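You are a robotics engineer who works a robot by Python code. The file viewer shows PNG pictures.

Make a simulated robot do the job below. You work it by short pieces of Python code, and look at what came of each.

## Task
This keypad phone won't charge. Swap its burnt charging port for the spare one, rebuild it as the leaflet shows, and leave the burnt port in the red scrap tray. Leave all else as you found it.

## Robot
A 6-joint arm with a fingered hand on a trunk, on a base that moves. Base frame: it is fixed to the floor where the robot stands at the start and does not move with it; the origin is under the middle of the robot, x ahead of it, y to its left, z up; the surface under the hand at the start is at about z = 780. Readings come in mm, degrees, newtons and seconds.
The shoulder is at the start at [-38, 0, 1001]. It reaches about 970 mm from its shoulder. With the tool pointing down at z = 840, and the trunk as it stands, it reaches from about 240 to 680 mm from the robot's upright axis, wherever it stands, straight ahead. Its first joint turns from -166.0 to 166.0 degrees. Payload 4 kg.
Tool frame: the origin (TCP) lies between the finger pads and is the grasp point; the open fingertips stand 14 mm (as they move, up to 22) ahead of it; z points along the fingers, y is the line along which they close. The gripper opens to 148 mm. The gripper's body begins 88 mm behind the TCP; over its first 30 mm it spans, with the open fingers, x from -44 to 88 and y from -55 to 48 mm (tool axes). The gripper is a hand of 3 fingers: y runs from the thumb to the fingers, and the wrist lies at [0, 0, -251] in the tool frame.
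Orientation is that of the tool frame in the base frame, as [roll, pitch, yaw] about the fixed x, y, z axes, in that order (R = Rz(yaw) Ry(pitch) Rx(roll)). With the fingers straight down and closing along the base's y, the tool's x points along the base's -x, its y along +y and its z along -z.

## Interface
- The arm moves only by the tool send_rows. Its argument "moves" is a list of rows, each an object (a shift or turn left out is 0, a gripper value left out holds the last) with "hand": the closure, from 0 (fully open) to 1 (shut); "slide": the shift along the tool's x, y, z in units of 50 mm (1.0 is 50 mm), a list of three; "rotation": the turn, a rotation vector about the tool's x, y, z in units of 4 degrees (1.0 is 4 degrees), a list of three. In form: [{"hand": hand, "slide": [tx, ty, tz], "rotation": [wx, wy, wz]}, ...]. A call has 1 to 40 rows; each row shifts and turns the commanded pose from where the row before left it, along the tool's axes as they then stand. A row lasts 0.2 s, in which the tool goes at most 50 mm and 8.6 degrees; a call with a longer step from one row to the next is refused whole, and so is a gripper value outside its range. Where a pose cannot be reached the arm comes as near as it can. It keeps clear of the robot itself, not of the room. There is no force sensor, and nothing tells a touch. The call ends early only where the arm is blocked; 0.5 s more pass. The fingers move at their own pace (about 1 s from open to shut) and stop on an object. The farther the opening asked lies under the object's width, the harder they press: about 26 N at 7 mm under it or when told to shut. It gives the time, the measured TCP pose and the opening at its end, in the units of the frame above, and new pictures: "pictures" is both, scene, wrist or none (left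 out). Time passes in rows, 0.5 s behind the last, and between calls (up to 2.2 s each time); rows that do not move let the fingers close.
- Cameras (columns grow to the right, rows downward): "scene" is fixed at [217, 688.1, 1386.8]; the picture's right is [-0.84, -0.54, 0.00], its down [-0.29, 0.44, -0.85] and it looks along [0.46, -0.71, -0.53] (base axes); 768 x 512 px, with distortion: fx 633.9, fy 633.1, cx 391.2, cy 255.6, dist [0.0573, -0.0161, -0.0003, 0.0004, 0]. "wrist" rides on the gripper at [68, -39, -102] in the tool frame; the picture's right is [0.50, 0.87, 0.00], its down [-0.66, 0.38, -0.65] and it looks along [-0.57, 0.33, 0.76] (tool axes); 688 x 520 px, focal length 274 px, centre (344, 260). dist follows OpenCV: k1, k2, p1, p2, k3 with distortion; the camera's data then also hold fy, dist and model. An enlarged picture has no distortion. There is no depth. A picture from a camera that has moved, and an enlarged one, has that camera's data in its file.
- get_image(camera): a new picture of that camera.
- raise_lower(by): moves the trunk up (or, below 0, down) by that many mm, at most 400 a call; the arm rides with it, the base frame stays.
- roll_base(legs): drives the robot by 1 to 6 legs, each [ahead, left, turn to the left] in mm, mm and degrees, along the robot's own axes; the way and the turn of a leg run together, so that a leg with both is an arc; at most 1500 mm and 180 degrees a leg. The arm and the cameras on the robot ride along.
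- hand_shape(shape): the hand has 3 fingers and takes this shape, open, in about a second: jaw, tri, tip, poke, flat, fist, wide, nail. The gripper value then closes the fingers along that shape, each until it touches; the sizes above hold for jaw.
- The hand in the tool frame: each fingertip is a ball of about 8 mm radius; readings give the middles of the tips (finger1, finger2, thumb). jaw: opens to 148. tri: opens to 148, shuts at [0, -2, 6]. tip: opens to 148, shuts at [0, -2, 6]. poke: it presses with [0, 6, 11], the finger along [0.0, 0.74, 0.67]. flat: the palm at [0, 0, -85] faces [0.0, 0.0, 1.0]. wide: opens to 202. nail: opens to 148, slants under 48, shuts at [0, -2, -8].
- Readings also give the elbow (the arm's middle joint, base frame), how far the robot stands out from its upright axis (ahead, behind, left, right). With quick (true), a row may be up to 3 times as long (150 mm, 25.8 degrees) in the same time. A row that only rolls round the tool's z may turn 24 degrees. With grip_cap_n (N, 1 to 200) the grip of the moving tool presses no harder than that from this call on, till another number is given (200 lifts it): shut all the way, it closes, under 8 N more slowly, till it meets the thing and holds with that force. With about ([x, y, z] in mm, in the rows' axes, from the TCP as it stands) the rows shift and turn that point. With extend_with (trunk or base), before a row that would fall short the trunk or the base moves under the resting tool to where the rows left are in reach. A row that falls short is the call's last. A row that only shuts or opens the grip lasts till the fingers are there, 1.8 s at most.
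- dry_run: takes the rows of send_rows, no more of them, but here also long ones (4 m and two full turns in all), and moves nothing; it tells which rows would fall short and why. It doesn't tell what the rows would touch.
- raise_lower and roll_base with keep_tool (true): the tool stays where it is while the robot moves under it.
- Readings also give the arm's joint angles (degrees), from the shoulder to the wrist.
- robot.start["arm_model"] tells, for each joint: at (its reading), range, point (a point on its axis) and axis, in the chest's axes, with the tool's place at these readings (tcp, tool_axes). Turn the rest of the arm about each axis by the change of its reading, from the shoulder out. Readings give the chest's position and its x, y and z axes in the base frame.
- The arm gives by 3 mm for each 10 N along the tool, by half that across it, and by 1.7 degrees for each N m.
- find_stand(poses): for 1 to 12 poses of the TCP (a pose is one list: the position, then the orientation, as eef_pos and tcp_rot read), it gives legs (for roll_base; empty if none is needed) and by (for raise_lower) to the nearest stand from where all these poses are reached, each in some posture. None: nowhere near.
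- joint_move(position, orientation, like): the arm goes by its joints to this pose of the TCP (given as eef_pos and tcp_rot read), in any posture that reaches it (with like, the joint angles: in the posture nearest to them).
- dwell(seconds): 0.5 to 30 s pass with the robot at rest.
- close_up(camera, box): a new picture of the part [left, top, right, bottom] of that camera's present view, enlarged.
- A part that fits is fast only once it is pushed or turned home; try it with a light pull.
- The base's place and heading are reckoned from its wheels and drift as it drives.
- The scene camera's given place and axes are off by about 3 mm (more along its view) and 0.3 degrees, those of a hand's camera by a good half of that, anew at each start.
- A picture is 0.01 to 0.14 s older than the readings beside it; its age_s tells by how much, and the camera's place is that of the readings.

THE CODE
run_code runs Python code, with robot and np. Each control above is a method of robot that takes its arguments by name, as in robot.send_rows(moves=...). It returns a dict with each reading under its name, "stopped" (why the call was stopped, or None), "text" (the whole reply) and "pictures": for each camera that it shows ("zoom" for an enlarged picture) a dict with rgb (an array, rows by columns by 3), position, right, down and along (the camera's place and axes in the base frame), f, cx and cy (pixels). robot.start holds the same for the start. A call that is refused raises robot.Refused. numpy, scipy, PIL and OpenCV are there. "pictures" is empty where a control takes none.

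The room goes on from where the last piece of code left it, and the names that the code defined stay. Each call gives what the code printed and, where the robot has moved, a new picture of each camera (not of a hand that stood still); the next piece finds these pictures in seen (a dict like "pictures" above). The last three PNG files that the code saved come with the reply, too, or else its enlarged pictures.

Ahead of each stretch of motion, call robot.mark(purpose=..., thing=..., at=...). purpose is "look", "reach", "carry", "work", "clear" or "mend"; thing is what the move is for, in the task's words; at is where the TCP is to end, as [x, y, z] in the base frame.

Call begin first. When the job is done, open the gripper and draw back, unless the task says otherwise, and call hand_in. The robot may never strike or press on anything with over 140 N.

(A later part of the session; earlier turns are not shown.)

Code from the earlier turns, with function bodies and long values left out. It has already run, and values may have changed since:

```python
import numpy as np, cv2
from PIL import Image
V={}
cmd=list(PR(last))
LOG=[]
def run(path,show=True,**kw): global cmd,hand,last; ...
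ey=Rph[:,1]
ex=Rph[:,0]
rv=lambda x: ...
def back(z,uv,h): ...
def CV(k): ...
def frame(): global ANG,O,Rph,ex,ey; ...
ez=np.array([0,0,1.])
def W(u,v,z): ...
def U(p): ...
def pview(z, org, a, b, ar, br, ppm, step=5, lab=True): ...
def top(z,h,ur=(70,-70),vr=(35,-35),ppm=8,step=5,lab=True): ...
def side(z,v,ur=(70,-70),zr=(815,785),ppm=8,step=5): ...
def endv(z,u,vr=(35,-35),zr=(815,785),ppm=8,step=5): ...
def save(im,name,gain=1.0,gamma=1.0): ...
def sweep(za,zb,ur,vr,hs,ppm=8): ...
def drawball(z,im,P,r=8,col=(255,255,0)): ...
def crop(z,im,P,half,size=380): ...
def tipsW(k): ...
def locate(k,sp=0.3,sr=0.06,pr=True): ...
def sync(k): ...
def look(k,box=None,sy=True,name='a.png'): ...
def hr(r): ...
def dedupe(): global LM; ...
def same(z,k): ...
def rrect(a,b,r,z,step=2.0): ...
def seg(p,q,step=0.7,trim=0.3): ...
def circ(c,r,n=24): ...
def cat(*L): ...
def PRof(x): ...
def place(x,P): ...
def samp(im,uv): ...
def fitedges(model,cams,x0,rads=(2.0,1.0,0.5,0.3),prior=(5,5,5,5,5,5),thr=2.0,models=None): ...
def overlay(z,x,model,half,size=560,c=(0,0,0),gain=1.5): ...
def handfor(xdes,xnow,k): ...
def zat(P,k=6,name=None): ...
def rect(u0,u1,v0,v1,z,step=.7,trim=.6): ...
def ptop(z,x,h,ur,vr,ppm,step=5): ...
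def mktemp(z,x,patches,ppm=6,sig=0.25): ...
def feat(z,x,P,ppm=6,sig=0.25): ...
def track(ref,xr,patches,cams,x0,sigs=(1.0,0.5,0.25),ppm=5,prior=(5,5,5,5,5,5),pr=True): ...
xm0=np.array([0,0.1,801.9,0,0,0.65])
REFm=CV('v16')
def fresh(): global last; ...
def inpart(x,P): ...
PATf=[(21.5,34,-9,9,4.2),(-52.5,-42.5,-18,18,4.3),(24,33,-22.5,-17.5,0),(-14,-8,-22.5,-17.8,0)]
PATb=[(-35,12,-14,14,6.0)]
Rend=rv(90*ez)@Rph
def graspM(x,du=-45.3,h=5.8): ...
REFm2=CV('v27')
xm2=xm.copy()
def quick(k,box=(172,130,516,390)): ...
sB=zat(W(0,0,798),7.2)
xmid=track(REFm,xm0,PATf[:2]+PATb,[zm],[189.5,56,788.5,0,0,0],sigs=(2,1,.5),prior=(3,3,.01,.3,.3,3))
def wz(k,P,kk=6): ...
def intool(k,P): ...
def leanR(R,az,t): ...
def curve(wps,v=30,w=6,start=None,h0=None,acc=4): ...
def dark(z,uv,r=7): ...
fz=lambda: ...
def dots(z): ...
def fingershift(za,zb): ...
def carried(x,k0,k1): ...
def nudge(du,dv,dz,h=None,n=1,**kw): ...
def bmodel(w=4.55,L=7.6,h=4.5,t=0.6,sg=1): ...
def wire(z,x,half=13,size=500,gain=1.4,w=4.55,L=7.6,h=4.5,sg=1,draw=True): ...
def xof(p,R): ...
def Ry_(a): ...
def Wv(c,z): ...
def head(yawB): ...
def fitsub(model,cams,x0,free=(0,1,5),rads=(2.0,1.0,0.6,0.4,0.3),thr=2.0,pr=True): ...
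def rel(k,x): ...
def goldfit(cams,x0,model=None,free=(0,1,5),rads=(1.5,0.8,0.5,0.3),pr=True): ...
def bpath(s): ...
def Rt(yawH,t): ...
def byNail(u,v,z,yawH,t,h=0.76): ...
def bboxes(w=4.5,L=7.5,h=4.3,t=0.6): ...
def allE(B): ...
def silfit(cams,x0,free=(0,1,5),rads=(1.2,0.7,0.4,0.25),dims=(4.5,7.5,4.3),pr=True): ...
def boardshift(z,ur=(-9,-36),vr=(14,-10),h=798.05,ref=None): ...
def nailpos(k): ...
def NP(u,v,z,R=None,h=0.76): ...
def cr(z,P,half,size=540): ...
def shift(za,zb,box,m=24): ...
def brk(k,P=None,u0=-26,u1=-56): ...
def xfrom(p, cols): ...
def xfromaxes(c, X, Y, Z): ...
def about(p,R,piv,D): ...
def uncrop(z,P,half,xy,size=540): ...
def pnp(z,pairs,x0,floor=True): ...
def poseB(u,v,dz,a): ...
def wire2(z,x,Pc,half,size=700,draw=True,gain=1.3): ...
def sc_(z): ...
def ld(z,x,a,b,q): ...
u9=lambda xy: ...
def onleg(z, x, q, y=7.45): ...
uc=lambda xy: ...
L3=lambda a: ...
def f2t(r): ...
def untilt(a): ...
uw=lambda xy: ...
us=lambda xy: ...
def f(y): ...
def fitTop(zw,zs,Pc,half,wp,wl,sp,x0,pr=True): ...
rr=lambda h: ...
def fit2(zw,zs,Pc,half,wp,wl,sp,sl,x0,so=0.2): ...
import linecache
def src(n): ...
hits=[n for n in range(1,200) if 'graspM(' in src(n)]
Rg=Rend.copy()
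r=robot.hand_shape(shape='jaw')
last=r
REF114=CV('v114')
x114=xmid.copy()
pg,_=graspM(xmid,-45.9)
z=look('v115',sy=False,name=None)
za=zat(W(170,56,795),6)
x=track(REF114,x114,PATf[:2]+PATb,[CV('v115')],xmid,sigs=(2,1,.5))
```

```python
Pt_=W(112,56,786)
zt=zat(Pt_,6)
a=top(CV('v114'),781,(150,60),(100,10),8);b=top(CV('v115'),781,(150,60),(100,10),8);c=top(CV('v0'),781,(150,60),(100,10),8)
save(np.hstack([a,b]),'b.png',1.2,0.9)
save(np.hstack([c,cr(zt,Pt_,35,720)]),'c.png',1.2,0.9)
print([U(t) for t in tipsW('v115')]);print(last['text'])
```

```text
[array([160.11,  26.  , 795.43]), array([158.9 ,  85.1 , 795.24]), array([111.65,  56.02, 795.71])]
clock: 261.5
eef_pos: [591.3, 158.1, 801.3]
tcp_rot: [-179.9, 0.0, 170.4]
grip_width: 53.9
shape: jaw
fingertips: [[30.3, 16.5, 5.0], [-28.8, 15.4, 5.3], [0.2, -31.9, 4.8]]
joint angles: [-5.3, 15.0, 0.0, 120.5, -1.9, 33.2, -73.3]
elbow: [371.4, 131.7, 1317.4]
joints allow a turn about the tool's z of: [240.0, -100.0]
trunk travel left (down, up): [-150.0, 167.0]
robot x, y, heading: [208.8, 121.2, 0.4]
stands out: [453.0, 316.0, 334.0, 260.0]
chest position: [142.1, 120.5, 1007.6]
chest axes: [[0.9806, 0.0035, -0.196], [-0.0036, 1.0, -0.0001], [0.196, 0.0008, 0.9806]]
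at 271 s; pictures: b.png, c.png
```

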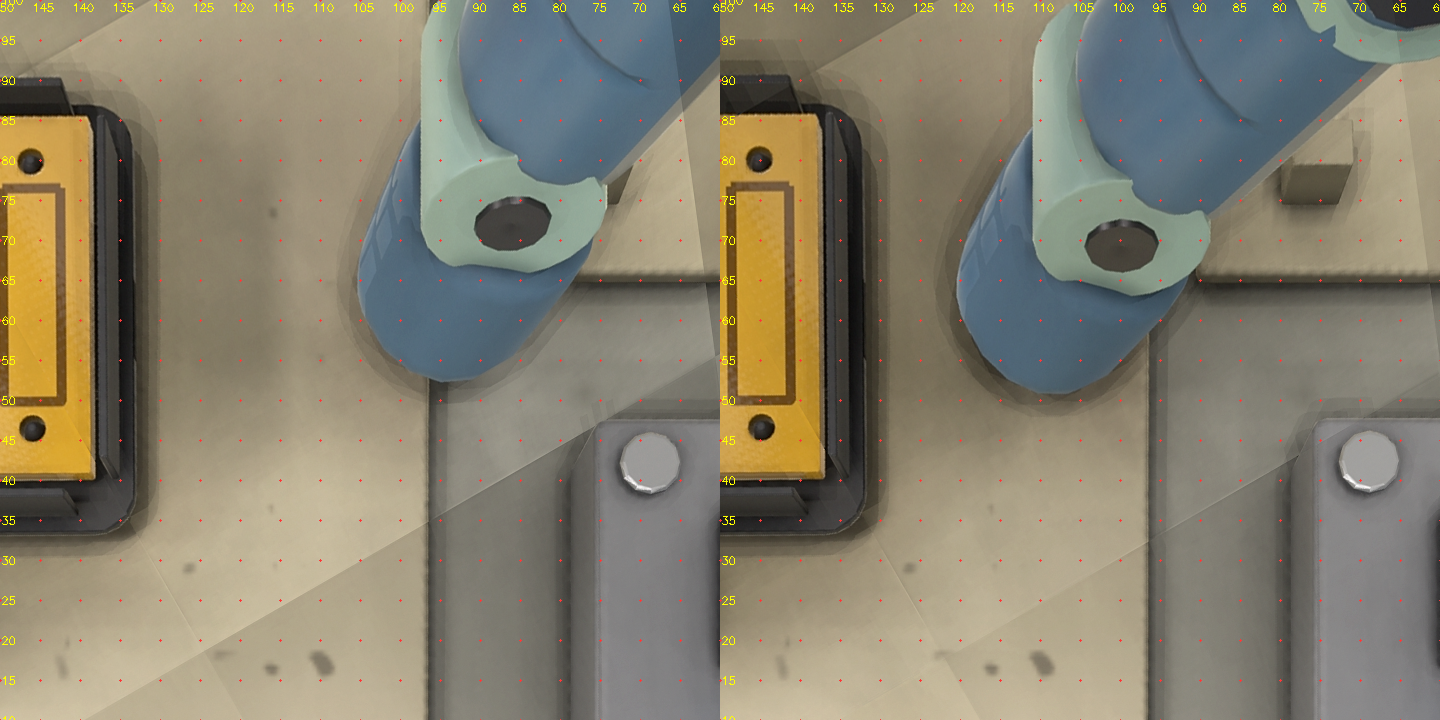

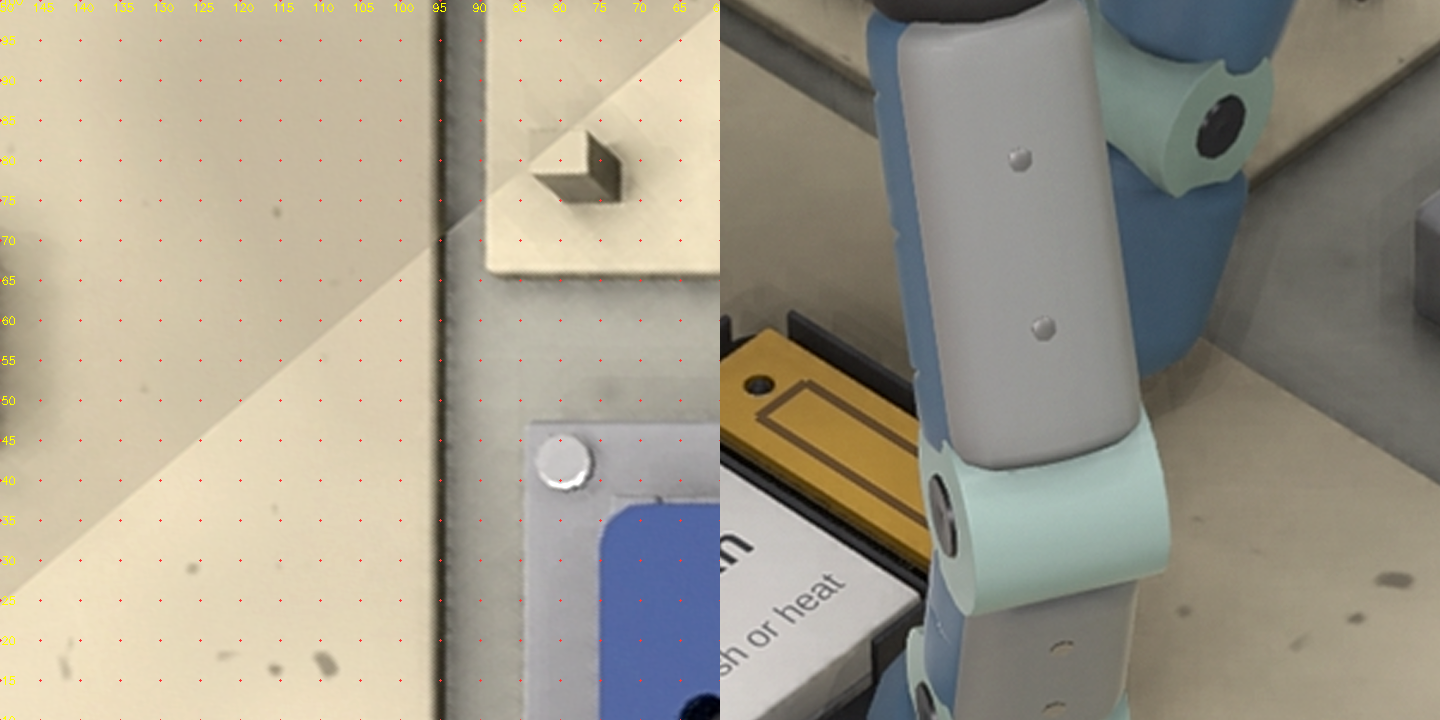

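```python
r=robot.get_image(camera='wrist');print(r['text'])
Image.fromarray(r['pictures']['wrist']['rgb']).resize((1032,780)).save('b.png')
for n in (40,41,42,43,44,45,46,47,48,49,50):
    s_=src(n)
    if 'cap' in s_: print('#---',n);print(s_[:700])
for i,(p,R,h,r_) in enumerate(LOG[:30]):
    print(i,r_['clock'],U(p).round(1),round(h,3),r_['grip_width'],r_['fingertips'])
```

```text
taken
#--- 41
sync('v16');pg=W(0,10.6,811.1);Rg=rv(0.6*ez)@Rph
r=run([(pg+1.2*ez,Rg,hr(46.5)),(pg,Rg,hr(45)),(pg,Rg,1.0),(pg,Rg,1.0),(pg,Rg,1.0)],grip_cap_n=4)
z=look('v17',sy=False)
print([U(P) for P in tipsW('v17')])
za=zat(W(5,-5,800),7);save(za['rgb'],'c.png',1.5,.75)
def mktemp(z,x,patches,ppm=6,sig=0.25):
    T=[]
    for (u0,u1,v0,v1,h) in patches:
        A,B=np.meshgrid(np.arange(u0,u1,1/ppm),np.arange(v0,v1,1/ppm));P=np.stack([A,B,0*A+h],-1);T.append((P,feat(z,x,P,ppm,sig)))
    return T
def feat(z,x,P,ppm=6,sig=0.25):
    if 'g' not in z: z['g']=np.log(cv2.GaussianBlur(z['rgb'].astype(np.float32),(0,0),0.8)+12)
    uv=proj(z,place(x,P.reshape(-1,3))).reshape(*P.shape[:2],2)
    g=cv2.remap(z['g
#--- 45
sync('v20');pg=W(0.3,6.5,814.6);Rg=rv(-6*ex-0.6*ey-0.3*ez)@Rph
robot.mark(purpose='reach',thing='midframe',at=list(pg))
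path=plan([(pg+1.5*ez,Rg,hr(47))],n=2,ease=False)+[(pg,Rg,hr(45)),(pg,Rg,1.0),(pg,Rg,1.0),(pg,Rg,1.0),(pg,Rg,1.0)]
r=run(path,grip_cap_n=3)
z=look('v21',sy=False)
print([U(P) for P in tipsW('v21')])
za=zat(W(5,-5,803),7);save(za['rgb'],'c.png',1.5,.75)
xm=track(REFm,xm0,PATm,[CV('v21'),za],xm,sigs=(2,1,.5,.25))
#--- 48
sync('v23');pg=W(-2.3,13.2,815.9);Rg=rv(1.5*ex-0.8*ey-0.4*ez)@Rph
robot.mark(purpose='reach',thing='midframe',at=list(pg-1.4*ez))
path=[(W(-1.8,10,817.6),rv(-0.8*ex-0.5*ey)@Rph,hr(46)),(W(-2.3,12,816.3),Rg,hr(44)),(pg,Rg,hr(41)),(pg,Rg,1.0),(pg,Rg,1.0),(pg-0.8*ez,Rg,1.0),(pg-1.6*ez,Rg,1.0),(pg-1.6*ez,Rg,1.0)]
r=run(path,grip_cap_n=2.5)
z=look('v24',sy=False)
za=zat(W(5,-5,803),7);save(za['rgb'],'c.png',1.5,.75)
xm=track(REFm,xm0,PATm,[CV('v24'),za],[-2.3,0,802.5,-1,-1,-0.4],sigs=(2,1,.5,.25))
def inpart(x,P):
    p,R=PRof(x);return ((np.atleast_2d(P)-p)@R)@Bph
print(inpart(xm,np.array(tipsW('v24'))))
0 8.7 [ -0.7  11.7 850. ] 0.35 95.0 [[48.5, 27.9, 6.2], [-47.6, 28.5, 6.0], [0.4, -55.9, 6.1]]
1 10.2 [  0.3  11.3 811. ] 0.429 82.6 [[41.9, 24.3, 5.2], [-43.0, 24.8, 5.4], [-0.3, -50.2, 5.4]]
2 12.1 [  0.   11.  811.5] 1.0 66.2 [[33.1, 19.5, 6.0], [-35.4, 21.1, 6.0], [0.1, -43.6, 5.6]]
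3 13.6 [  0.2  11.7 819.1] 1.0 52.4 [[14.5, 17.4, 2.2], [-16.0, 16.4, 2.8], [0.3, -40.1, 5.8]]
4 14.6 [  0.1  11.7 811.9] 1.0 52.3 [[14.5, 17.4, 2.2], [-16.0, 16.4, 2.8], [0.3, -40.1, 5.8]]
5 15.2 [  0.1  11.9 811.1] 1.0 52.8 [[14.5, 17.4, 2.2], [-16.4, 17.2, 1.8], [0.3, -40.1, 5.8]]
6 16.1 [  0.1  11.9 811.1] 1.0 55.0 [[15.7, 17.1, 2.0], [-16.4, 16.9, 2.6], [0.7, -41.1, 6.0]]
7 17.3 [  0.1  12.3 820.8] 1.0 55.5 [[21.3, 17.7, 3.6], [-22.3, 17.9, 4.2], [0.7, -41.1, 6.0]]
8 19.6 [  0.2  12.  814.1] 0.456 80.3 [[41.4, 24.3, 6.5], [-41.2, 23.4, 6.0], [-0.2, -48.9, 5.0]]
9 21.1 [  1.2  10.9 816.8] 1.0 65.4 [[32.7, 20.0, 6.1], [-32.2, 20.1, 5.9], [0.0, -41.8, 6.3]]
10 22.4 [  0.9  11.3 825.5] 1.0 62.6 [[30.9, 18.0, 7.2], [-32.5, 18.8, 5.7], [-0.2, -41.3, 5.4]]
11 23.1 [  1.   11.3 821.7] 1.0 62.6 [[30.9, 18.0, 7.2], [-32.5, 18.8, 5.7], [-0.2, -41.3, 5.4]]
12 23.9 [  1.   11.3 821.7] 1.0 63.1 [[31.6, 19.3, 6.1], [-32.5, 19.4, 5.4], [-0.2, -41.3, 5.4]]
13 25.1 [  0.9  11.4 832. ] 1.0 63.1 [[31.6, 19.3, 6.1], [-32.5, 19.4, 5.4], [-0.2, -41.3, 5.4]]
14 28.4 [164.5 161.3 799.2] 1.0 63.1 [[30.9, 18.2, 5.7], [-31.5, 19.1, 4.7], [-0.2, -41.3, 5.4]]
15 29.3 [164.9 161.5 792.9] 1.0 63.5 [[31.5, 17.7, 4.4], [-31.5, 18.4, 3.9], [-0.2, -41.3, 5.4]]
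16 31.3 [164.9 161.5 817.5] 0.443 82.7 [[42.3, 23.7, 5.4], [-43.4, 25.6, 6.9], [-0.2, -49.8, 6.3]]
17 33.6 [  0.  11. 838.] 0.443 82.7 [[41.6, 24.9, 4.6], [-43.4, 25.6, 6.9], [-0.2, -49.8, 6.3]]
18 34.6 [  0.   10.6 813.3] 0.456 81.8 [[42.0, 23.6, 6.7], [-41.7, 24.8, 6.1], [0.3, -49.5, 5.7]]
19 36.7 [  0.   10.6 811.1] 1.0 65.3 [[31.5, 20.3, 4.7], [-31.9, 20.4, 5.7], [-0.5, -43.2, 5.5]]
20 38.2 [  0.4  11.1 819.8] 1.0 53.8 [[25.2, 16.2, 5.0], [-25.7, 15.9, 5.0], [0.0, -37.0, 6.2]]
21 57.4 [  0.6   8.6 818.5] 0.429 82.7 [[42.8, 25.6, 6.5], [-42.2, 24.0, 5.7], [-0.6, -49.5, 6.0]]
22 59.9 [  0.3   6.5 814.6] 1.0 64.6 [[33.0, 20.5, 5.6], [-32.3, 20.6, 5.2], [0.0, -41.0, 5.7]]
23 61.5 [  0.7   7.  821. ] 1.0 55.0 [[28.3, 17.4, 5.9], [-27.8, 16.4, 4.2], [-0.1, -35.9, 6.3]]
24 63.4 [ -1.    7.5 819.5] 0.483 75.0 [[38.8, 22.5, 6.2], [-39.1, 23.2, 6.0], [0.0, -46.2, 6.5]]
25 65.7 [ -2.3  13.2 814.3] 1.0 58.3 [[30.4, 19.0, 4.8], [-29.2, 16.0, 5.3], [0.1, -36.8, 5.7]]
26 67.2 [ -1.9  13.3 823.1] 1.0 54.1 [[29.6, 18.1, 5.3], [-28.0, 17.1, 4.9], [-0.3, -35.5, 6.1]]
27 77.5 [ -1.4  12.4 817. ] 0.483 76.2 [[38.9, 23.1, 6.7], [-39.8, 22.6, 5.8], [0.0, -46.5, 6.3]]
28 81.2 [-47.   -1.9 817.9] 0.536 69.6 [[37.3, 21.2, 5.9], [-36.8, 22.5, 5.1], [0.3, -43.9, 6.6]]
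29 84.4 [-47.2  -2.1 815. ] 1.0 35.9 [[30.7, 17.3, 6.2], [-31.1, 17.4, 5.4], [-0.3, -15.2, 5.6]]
at 273 s; pictures: b.png
```

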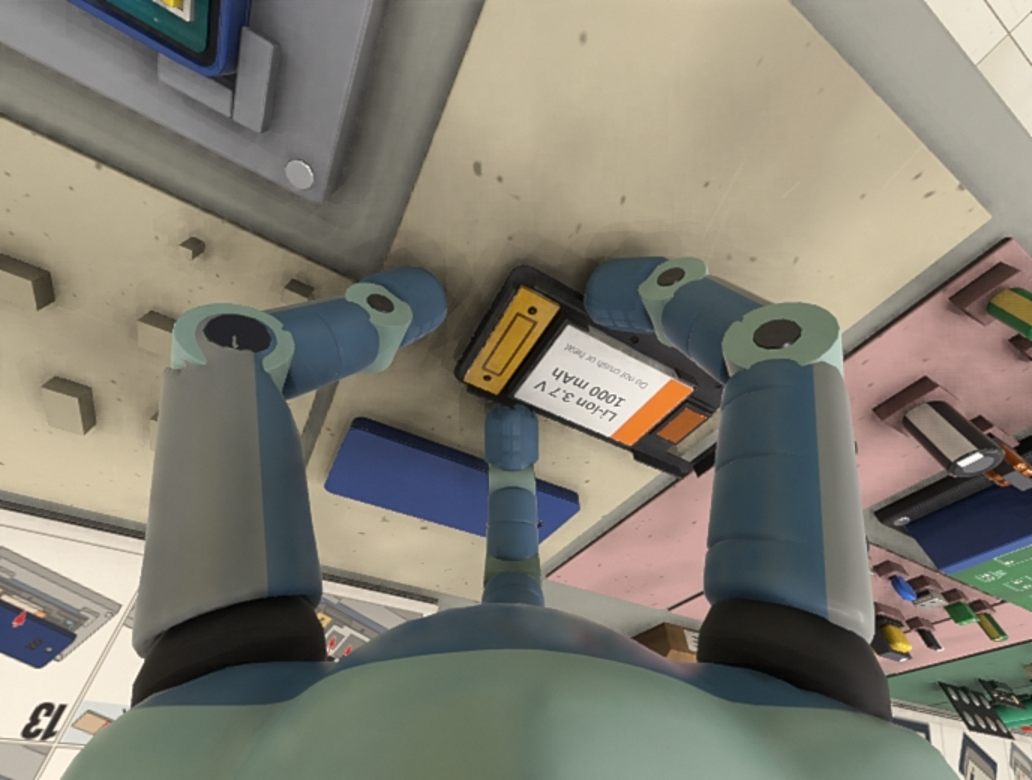

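```python
sync('v115')
T=tipsW('v115');piv=(T[0]+T[1])/2
sg_=np.sign((rv(3*ey)@(-ex))[2])
p0=cmd[0].copy();R0=cmd[1].copy()
robot.mark(purpose='mend',thing='midframe',at=list(p0))
path=[about(p0,R0,piv,rv(sg_*a*ey))+(1.0,) for a in (1,2.2,3,3,3,3)]
run(path)
z=look('v116',sy=False,name=None)
x=track(REF114,x114,PATf[:2]+PATb,[CV('v116')],x,sigs=(2,1,.5))
print(inpart(x,np.array(tipsW('v116'))), inpart(x,z['tp']))
save(top(CV('v116'),788.5,(255,100),(100,10),8),'b.png',1.3,0.8)
```

```text
t 274.8 stop None cmd [591.85 160.41 801.32] meas-cmd [-1.05 -1.81  0.38] rot [-0.06  0.12  0.36] hand 1.0 w 53.6 [[30.3, 16.5, 5.0], [-30.3, 15.4, 5.6], [0.2, -31.9, 4.8]] chest [142.2, 120.5, 1007.6]
v116 blobs 72 matched 69 screws [2]
v116 d [ 0.34  1.38 -0.34  0.07 -0.04  0.08] rms 0.27 TCP uvz [143.36  56.08 801.48] rot vs phone (tool axes) [  2.46  -2.42 -90.25]
   true-cmd uvz [-0.49 -0.19  0.15] [ 0.08  0.12 -0.38]
track [187.23  55.22 788.58   0.09  -0.1    0.57] med 0.043 rms 0.16
[[-27.53 -29.81   6.94]
 [-28.97  30.79   6.46]
 [-76.     0.05   9.71]] [[-43.9    0.41  12.83]]
at 280 s; pictures: scene, wrist, b.png
```

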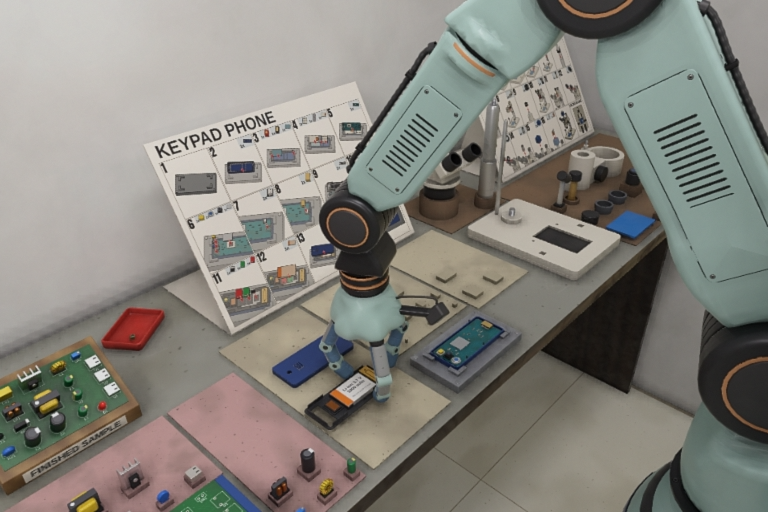

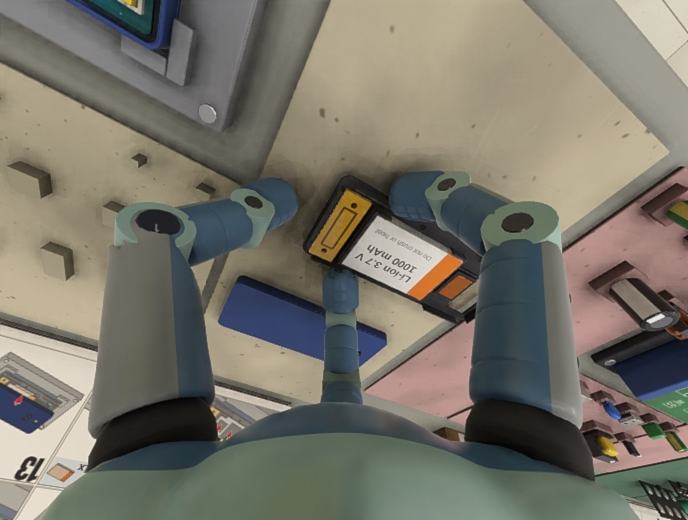

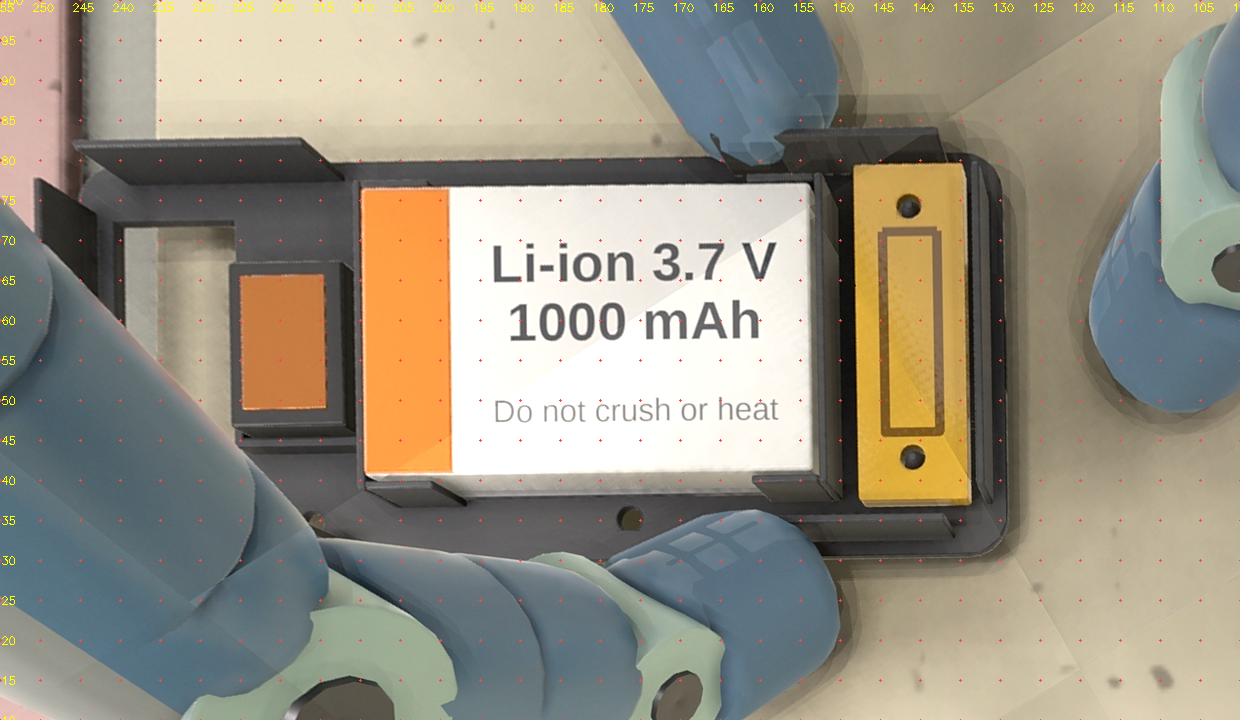

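```python
ims=[]
for k in ('v27','v114','v115','v116'):
    im=V[k]['rgb'];print(k,im.shape)
    im=cv2.resize(im[500:1400,500:2300],(900,450),interpolation=cv2.INTER_AREA)
    for y in range(0,450,50): cv2.line(im,(0,y),(900,y),(255,255,0),1)
    for x_ in range(0,900,50): cv2.line(im,(x_,0),(x_,450),(255,255,0),1)
    ims.append(im)
save(np.vstack([np.hstack(ims[:2]),np.hstack(ims[2:])]),'b.png',1.2,0.85)
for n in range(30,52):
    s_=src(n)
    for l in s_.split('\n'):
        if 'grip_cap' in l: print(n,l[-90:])
```

```text
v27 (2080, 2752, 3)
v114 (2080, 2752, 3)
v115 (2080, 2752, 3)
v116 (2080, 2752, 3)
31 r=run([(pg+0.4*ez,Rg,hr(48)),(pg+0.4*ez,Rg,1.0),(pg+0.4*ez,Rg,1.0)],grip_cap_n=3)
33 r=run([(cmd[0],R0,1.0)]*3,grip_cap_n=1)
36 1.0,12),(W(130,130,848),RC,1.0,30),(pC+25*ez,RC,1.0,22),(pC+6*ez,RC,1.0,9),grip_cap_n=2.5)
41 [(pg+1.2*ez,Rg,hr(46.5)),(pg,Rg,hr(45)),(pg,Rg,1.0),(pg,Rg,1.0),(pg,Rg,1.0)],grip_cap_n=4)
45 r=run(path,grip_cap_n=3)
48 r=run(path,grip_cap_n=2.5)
at 280 s; pictures: b.png
```

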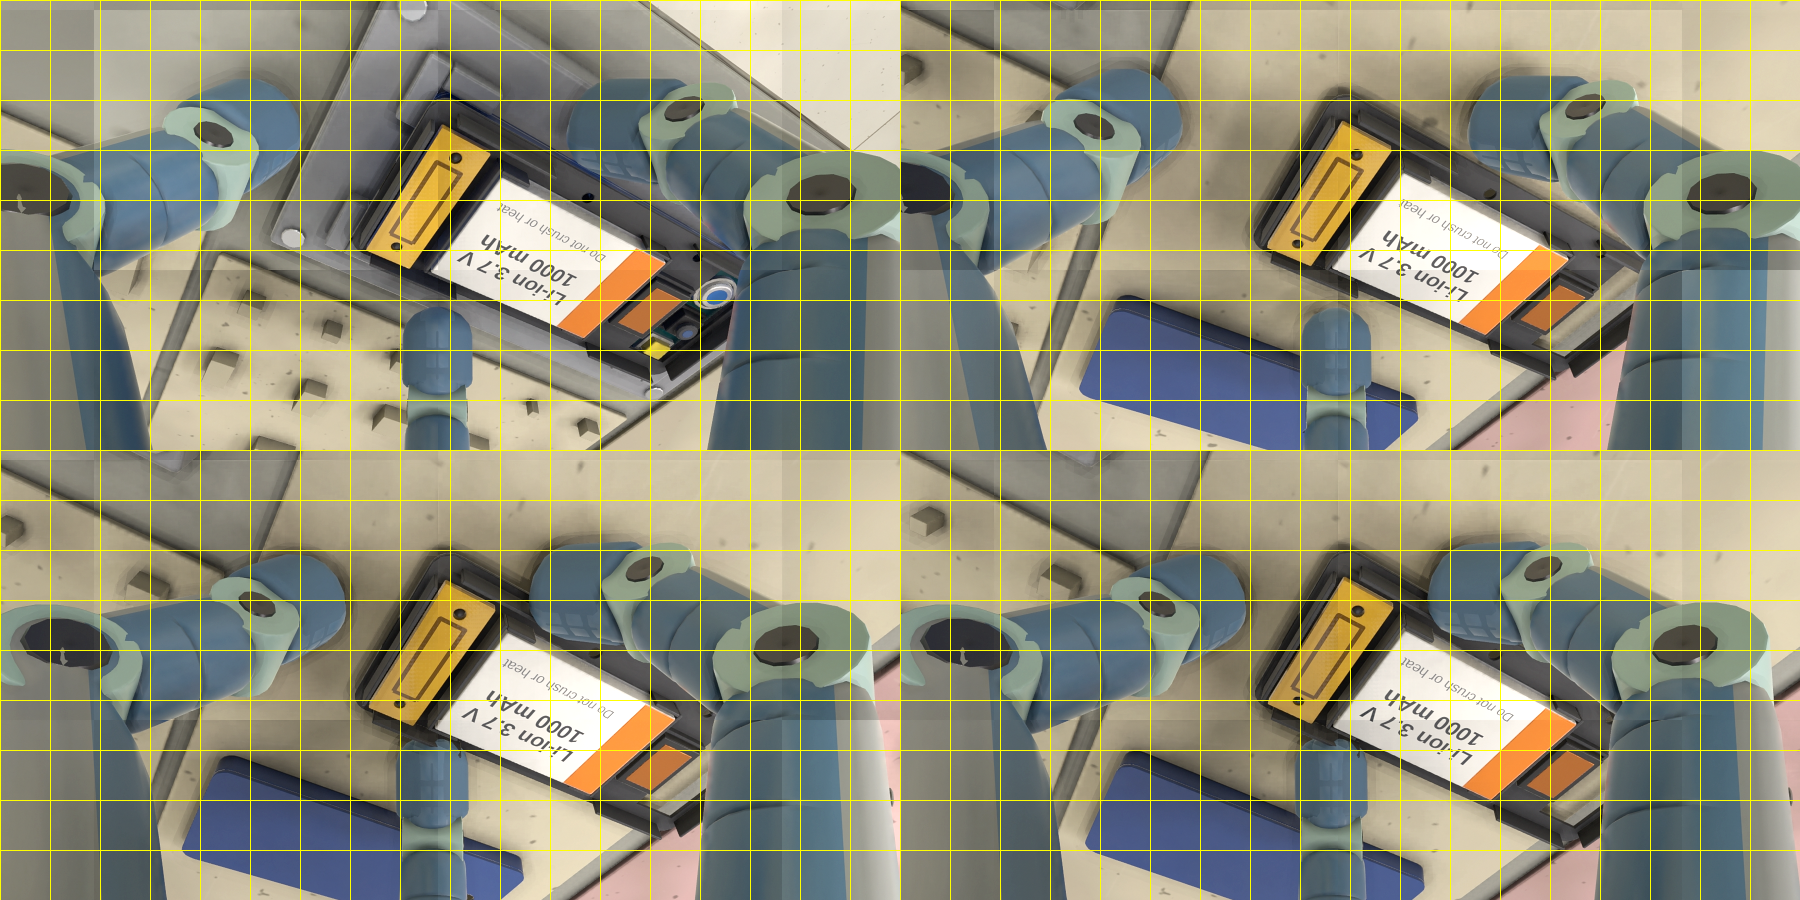

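```python
xmA=x.copy();sync('v116')
pA,RA_=graspM(xmA,-47.0,5.9);RA_=rv(0.5*ez)@Rend
piv=pA+RA_@np.array([0,17.3,5.8])
pB,RB=about(pA,RA_,piv,rv(sg_*2.0*ey));print(U(pA),U(pB),U(cmd[0]))
p0=cmd[0].copy();R0=cmd[1].copy()
robot.mark(purpose='mend',thing='midframe',at=list(pB))
run([(p0,R0,hr(40)),(p0,R0,hr(40)),((p0+pB)/2,RB,hr(40)),(pB,RB,hr(40))])
run([(pB,RB,1.0)]*3)
print(last['text'])
```

```text
[140.25  55.7  800.36] [140.46  55.7  800.96] [143.36  56.08 801.48]
t 282.5 stop None cmd [590.73 157.17 800.96] meas-cmd [-0.83 -1.47  1.54] rot [ 0.06 -0.23 -0.33] hand 0.563 w 64.4 [[34.8, 19.9, 6.2], [-34.0, 21.3, 6.1], [0.4, -39.7, 5.8]] chest [142.1, 120.4, 1007.6]
t 285.2 stop None cmd [590.73 157.17 800.96] meas-cmd [-0.83 -1.67  1.84] rot [ 0.06 -0.23 -0.33] hand 1.0 w 34.5 [[30.2, 17.2, 6.4], [-30.3, 17.3, 5.6], [0.0, -15.1, 6.1]] chest [142.1, 120.4, 1007.6]
clock: 285.2
eef_pos: [589.9, 155.5, 802.8]
tcp_rot: [-178.1, 0.2, 170.6]
grip_width: 34.5
shape: jaw
fingertips: [[30.2, 17.2, 6.4], [-30.3, 17.3, 5.6], [0.0, -15.1, 6.1]]
joint angles: [-6.1, 15.1, 0.0, 120.1, -5.5, 34.1, -69.9]
elbow: [373.5, 136.2, 1319.6]
joints allow a turn about the tool's z of: [240.0, -100.0]
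trunk travel left (down, up): [-150.0, 167.0]
robot x, y, heading: [208.8, 121.2, 0.4]
stands out: [452.0, 316.0, 334.0, 260.0]
chest position: [142.1, 120.4, 1007.6]
chest axes: [[0.9806, 0.0035, -0.196], [-0.0036, 1.0, 0.0], [0.196, 0.0007, 0.9806]]
at 285 s; pictures: scene, wrist
```

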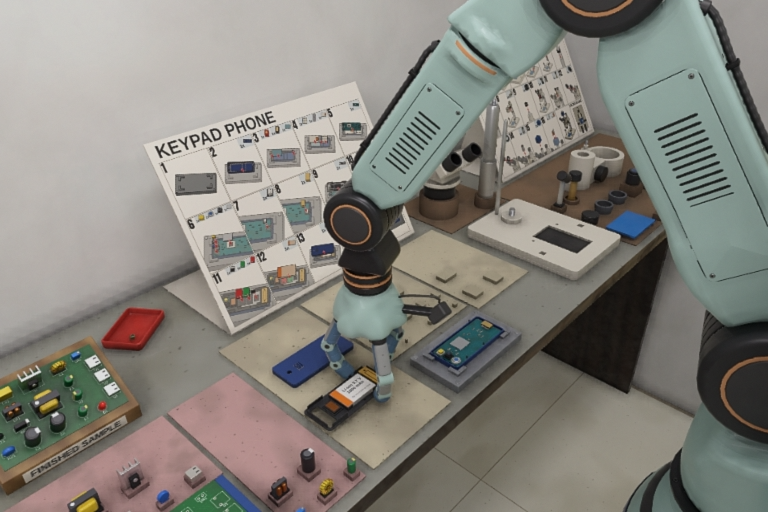

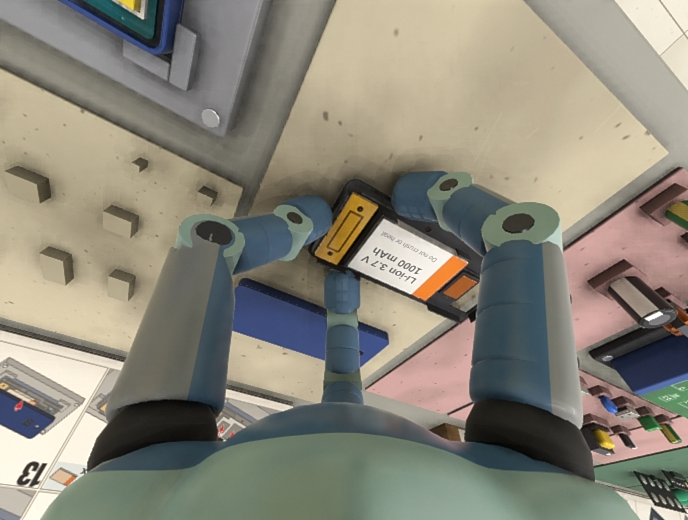

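```python
z=look('v117',sy=False,name=None)
x=track(REF114,x114,PATf[:2]+PATb,[CV('v117')],xmA,sigs=(2,1,.5));xmB=x.copy()
print(inpart(x,np.array(tipsW('v117'))), inpart(x,z['tp']))
save(top(CV('v117'),788.5,(255,100),(100,10),8),'b.png',1.3,0.8)
za=zat(W(170,56,795),6);save(za['rgb'],'c.png',1.3,.8)
x28=track(REFm2,xm2,PATf[:2]+PATb,[CV('v28')],xm2,sigs=(1,.5));print(inpart(x28,np.array(tipsW('v28'))))
x30=track(REFm2,xm2,PATf[:2]+PATb,[CV('v30')],[189,56,792.5,0,0,0],sigs=(2,1,.5));print(inpart(x30,np.array(tipsW('v30'))))
```

```text
v117 blobs 92 matched 84 screws [2]
v117 d [ 0.41  1.72 -0.65 -0.02 -0.03 -0.02] rms 0.26 TCP uvz [141.2   56.01 800.97] rot vs phone (tool axes) [  1.51  -1.54 -90.25]
   true-cmd uvz [0.74 0.31 0.01] [-0.06 -0.03  0.24]
track [188.5   54.64 788.63   0.06  -0.12   0.88] med 0.042 rms 0.11
[[-30.03 -29.38   5.25]
 [-30.56  31.12   6.13]
 [-62.63   0.47   6.62]] [[-47.34   0.62  12.24]]
track [  0.79   0.11 801.96   0.5   -0.54  -3.72] med 0.059 rms 0.25
[[-32.6  -30.78   6.18]
 [-28.5   30.88   7.23]
 [-63.02   2.26   7.15]]
track [189.87  56.54 794.37  -0.52   1.77  -0.76] med 0.097 rms 0.32
[[-32.68 -30.65   7.  ]
 [-29.27  29.96   7.64]
 [-62.33   2.14   6.96]]
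at 285 s; pictures: b.png, c.png
```

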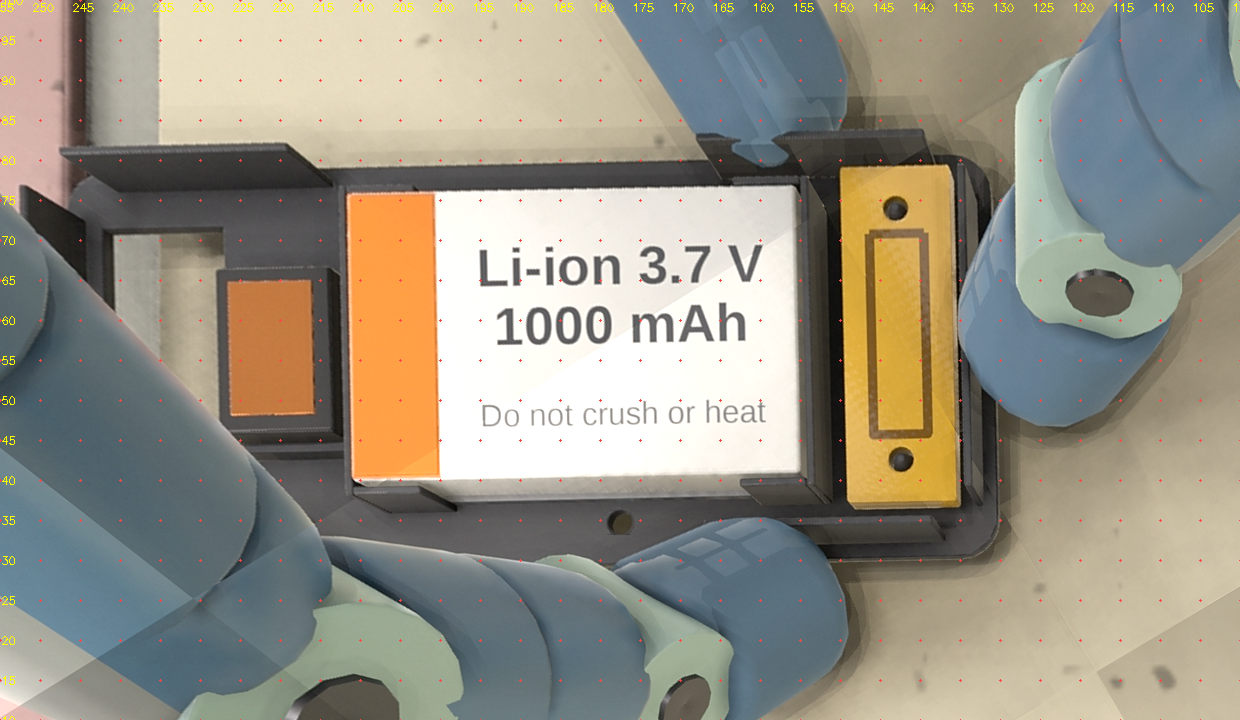

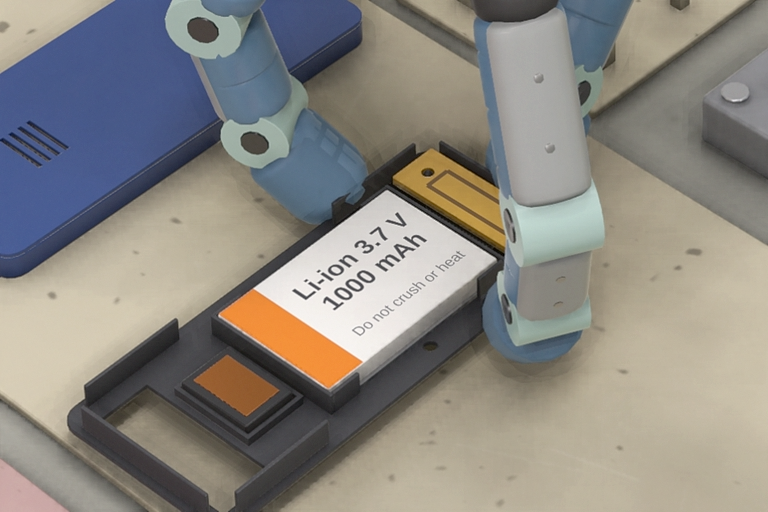

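```python
sync('v117');p0=cmd[0].copy();R0=cmd[1].copy()
robot.mark(purpose='carry',thing='midframe',at=list(W(-47,0,818)))
run([(p0+d*ez,R0,1.0) for d in (0.8,2.5,5,8,11,13)])
z=look('v118',sy=False,name=None)
x=track(REF114,x114,PATf[:2]+PATb,[CV('v118')],carried(xmB,'v117','v118'),sigs=(2,1,.5));xmC=x.copy()
print(inpart(x,np.array(tipsW('v118'))), inpart(x,z['tp']))
za=zat(W(180,56,802),5);save(za['rgb'],'c.png',1.3,.8)
xs=track(REFm,xm0,PATf[:2]+PATb,[za],x,sigs=(2,1,.5),prior=(.3,.3,.3,3,3,3))
```

```text
t 286.7 stop None cmd [591.16 157.84 813.97] meas-cmd [-0.06 -2.64 -0.37] rot [-0.07 -0.07 -0.09] hand 1.0 w 34.6 [[30.2, 17.2, 6.4], [-29.0, 17.1, 6.1], [0.5, -15.3, 4.9]] chest [142.2, 120.4, 1007.6]
v118 blobs 92 matched 84 screws [2]
v118 d [ 0.82  0.48 -1.55  0.05 -0.01  0.08] rms 0.23 TCP uvz [140.44  56.25 812.96] rot vs phone (tool axes) [  1.53  -1.6  -90.25]
   true-cmd uvz [-0.76  0.24 -1.01] [ 0.05 -0.02  0.  ]
track [187.79  55.03 798.84  -0.04  -2.34   0.66] med 0.046 rms 0.17
[[-30.44 -29.4    5.88]
 [-30.96  29.8    6.18]
 [-63.16   0.08   7.18]] [[-47.89   0.68  12.17]]
track [185.15  58.11 794.8    0.08  -2.76   0.47] med 0.087 rms 0.55
at 287 s; pictures: scene, wrist, c.png
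```

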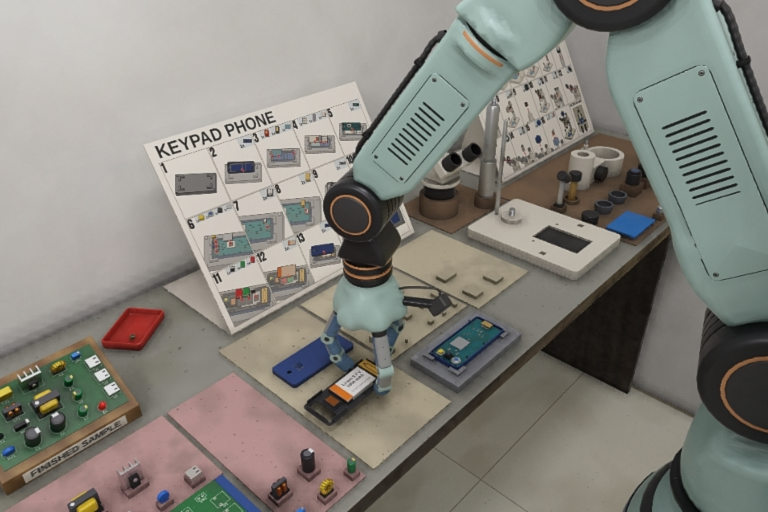

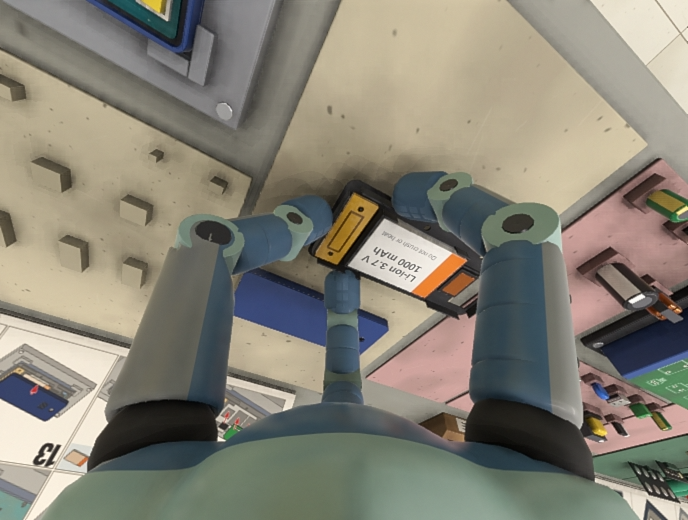

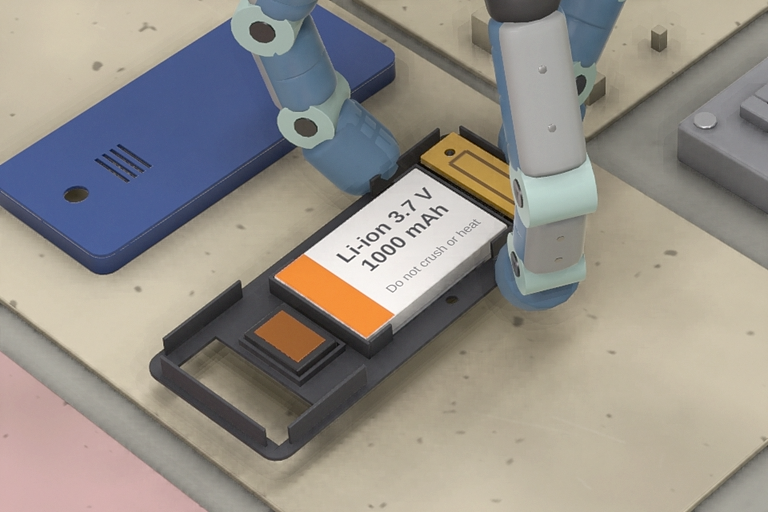

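```python
sync('v118')
xdes=np.array([0,0.1,801.9,0,0.2,0.2]);pM,RM=handfor(xdes,xmC,'v118');print(U(pM))
robot.mark(purpose='carry',thing='midframe',at=list(pM))
run(curve([(W(130,53,828),RM,1.0,7),(W(60,30,834),RM,1.0,16),(pM+19*ez+14*ex+5*ey,RM,1.0,16),(pM+6*ez,RM,1.0,5)],w=2,acc=3))
z=look('v119',sy=False,name=None)
x=track(REF114,x114,PATf[:2]+PATb,[CV('v119')],carried(xmC,'v118','v119'),sigs=(2,1,.5));xmD=x.copy()
print(inpart(x,np.array(tipsW('v119'))), inpart(x,z['tp']))
za=zat(W(0,0,803),6);save(za['rgb'],'c.png',1.4,.8)
x2=track(REFm,xm0,PATf[:2]+PATb,[CV('v119'),za],x,sigs=(1,.5))
save(top(CV('v119'),x[2],(62,-66),(32,-32),9),'b.png',1.6,.75)
```

```text
[-47.93   0.95 813.91]
t 291.2 stop None cmd [505.43 -19.51 819.91] meas-cmd [ 0.37 -0.89  0.89] rot [-0.1   0.32  0.37] hand 1.0 w 34.4 [[30.0, 16.2, 6.2], [-28.7, 17.0, 5.2], [0.5, -15.3, 4.9]] chest [142.2, 120.4, 1007.6]
v119 blobs 154 matched 133 screws [0]
v119 d [ 0.49  0.39 -0.49  0.13 -0.07  0.  ] rms 0.16 TCP uvz [-48.6    1.51 820.34] rot vs phone (tool axes) [ -0.11   0.47 -90.16]
   true-cmd uvz [-0.67  0.55  0.44] [ 0.18  0.23 -0.36]
track [ -0.97  -0.24 808.13  -0.09   0.04   1.38] med 0.053 rms 0.19
[[-30.77 -29.06   6.31]
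 [-31.23  29.65   6.99]
 [-62.9   -0.23   7.27]] [[-47.65   0.62  12.25]]
track [ -0.72  -0.33 808.25  -0.12   0.     1.36] med 0.085 rms 0.27
at 291 s; pictures: scene, wrist, c.png, b.png
```

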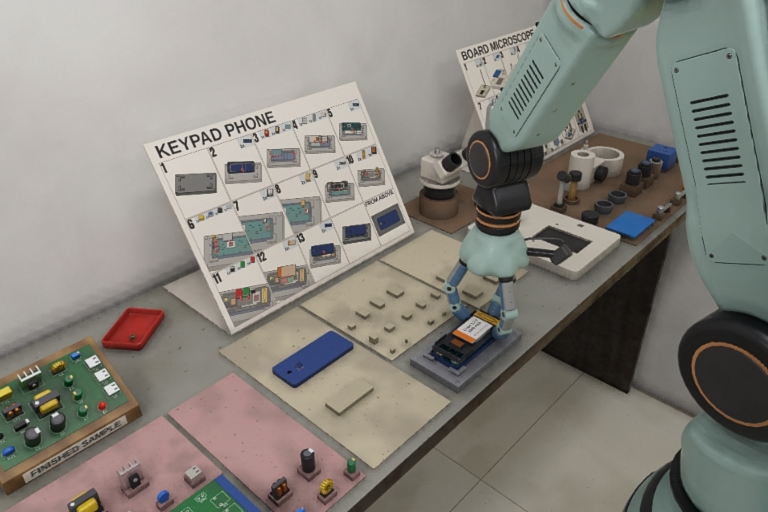

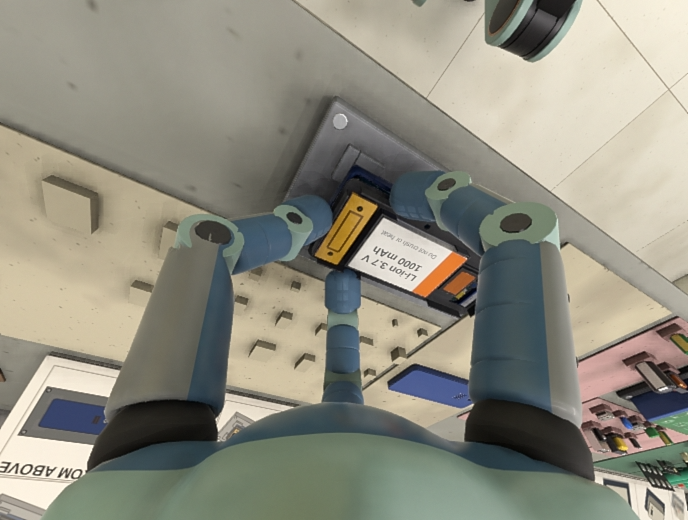

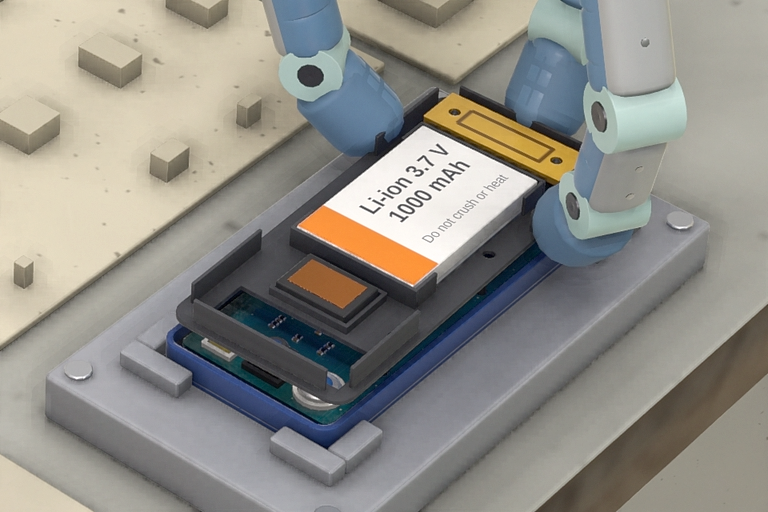

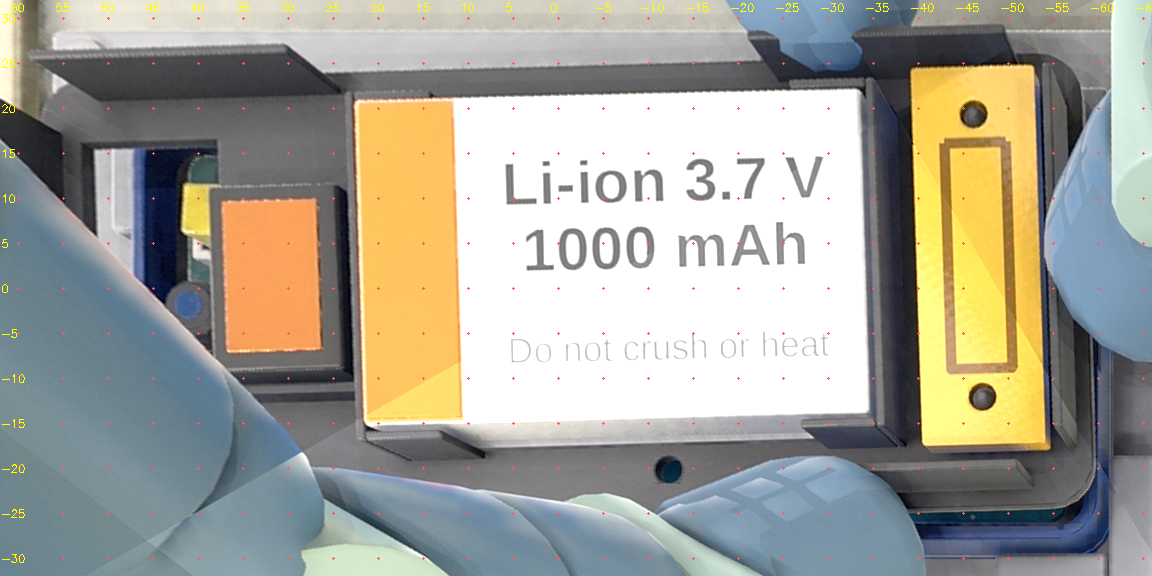

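```python
sB2=sB
def tv(z,h,c,half=5,ppm=30): return top(z,h,(c[0]+half,c[0]-half),(c[1]+half,c[1]-half),ppm,step=1)
rows=[]
for c in ((-11,-20),(28.8,-20)):
    rows.append(np.hstack([tv(CV(k),797.6,c) for k in ('v43','v33','v101','v70','v95')]))
save(np.vstack(rows),'b.png',1.8,.7)
rows=[]
for c in ((-11,-20),(28.8,-20)):
    rows.append(np.hstack([tv(CV(k),801.3,c) for k in ('v43','v33','v101','v70','v95')]))
save(np.vstack(rows),'c.png',1.8,.7)
a=np.hstack([tv(CV('v114'),788.5,(189.63+c[0],55.8+c[1])) for c in ((-11,-20),(28.8,-20))]+[tv(CV('v119'),808.2,(-12,-20)),tv(za,808.2,(-12,-20)),tv(REFm,801.9,(-11,-20))])
save(a,'d.png',2,.7)
```

```text
Traceback (most recent call last):
  File "code193", line 6, in <module>
    save(np.vstack(rows),'b.png',1.8,.7)
         ~~~~~~~~~^^^^^^
ValueError: all the input array dimensions except for the concatenation axis must match exactly, but along dimension 1, the array at index 0 has size 1500 and the array at index 1 has size 1495
at 291 s; pictures: none, as the robot has not moved
```

```python
def tv(z,h,c,half=5,ppm=30): return cv2.resize(top(z,h,(c[0]+half,c[0]-half),(c[1]+half,c[1]-half),ppm,step=1),(300,300))
for h,nm in ((797.6,'b.png'),(801.3,'c.png')):
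    rows=[np.hstack([tv(CV(k),h,c) for k in ('v43','v33','v101','v70','v95')]) for c in ((-11,-20),(29,-20))]
    save(np.vstack(rows),nm,1.8,.7)
a=np.hstack([tv(CV('v114'),788.5,(189.63+c[0],55.8+c[1])) for c in ((-11,-20),(29,-20))]+[tv(CV('v119'),808.2,(-12,-20)),tv(za,808.2,(-12,-20)),tv(REFm,801.9,(-11,-20))])
save(a,'d.png',2,.7)
```

```text
at 291 s; pictures: b.png, c.png, d.png
```

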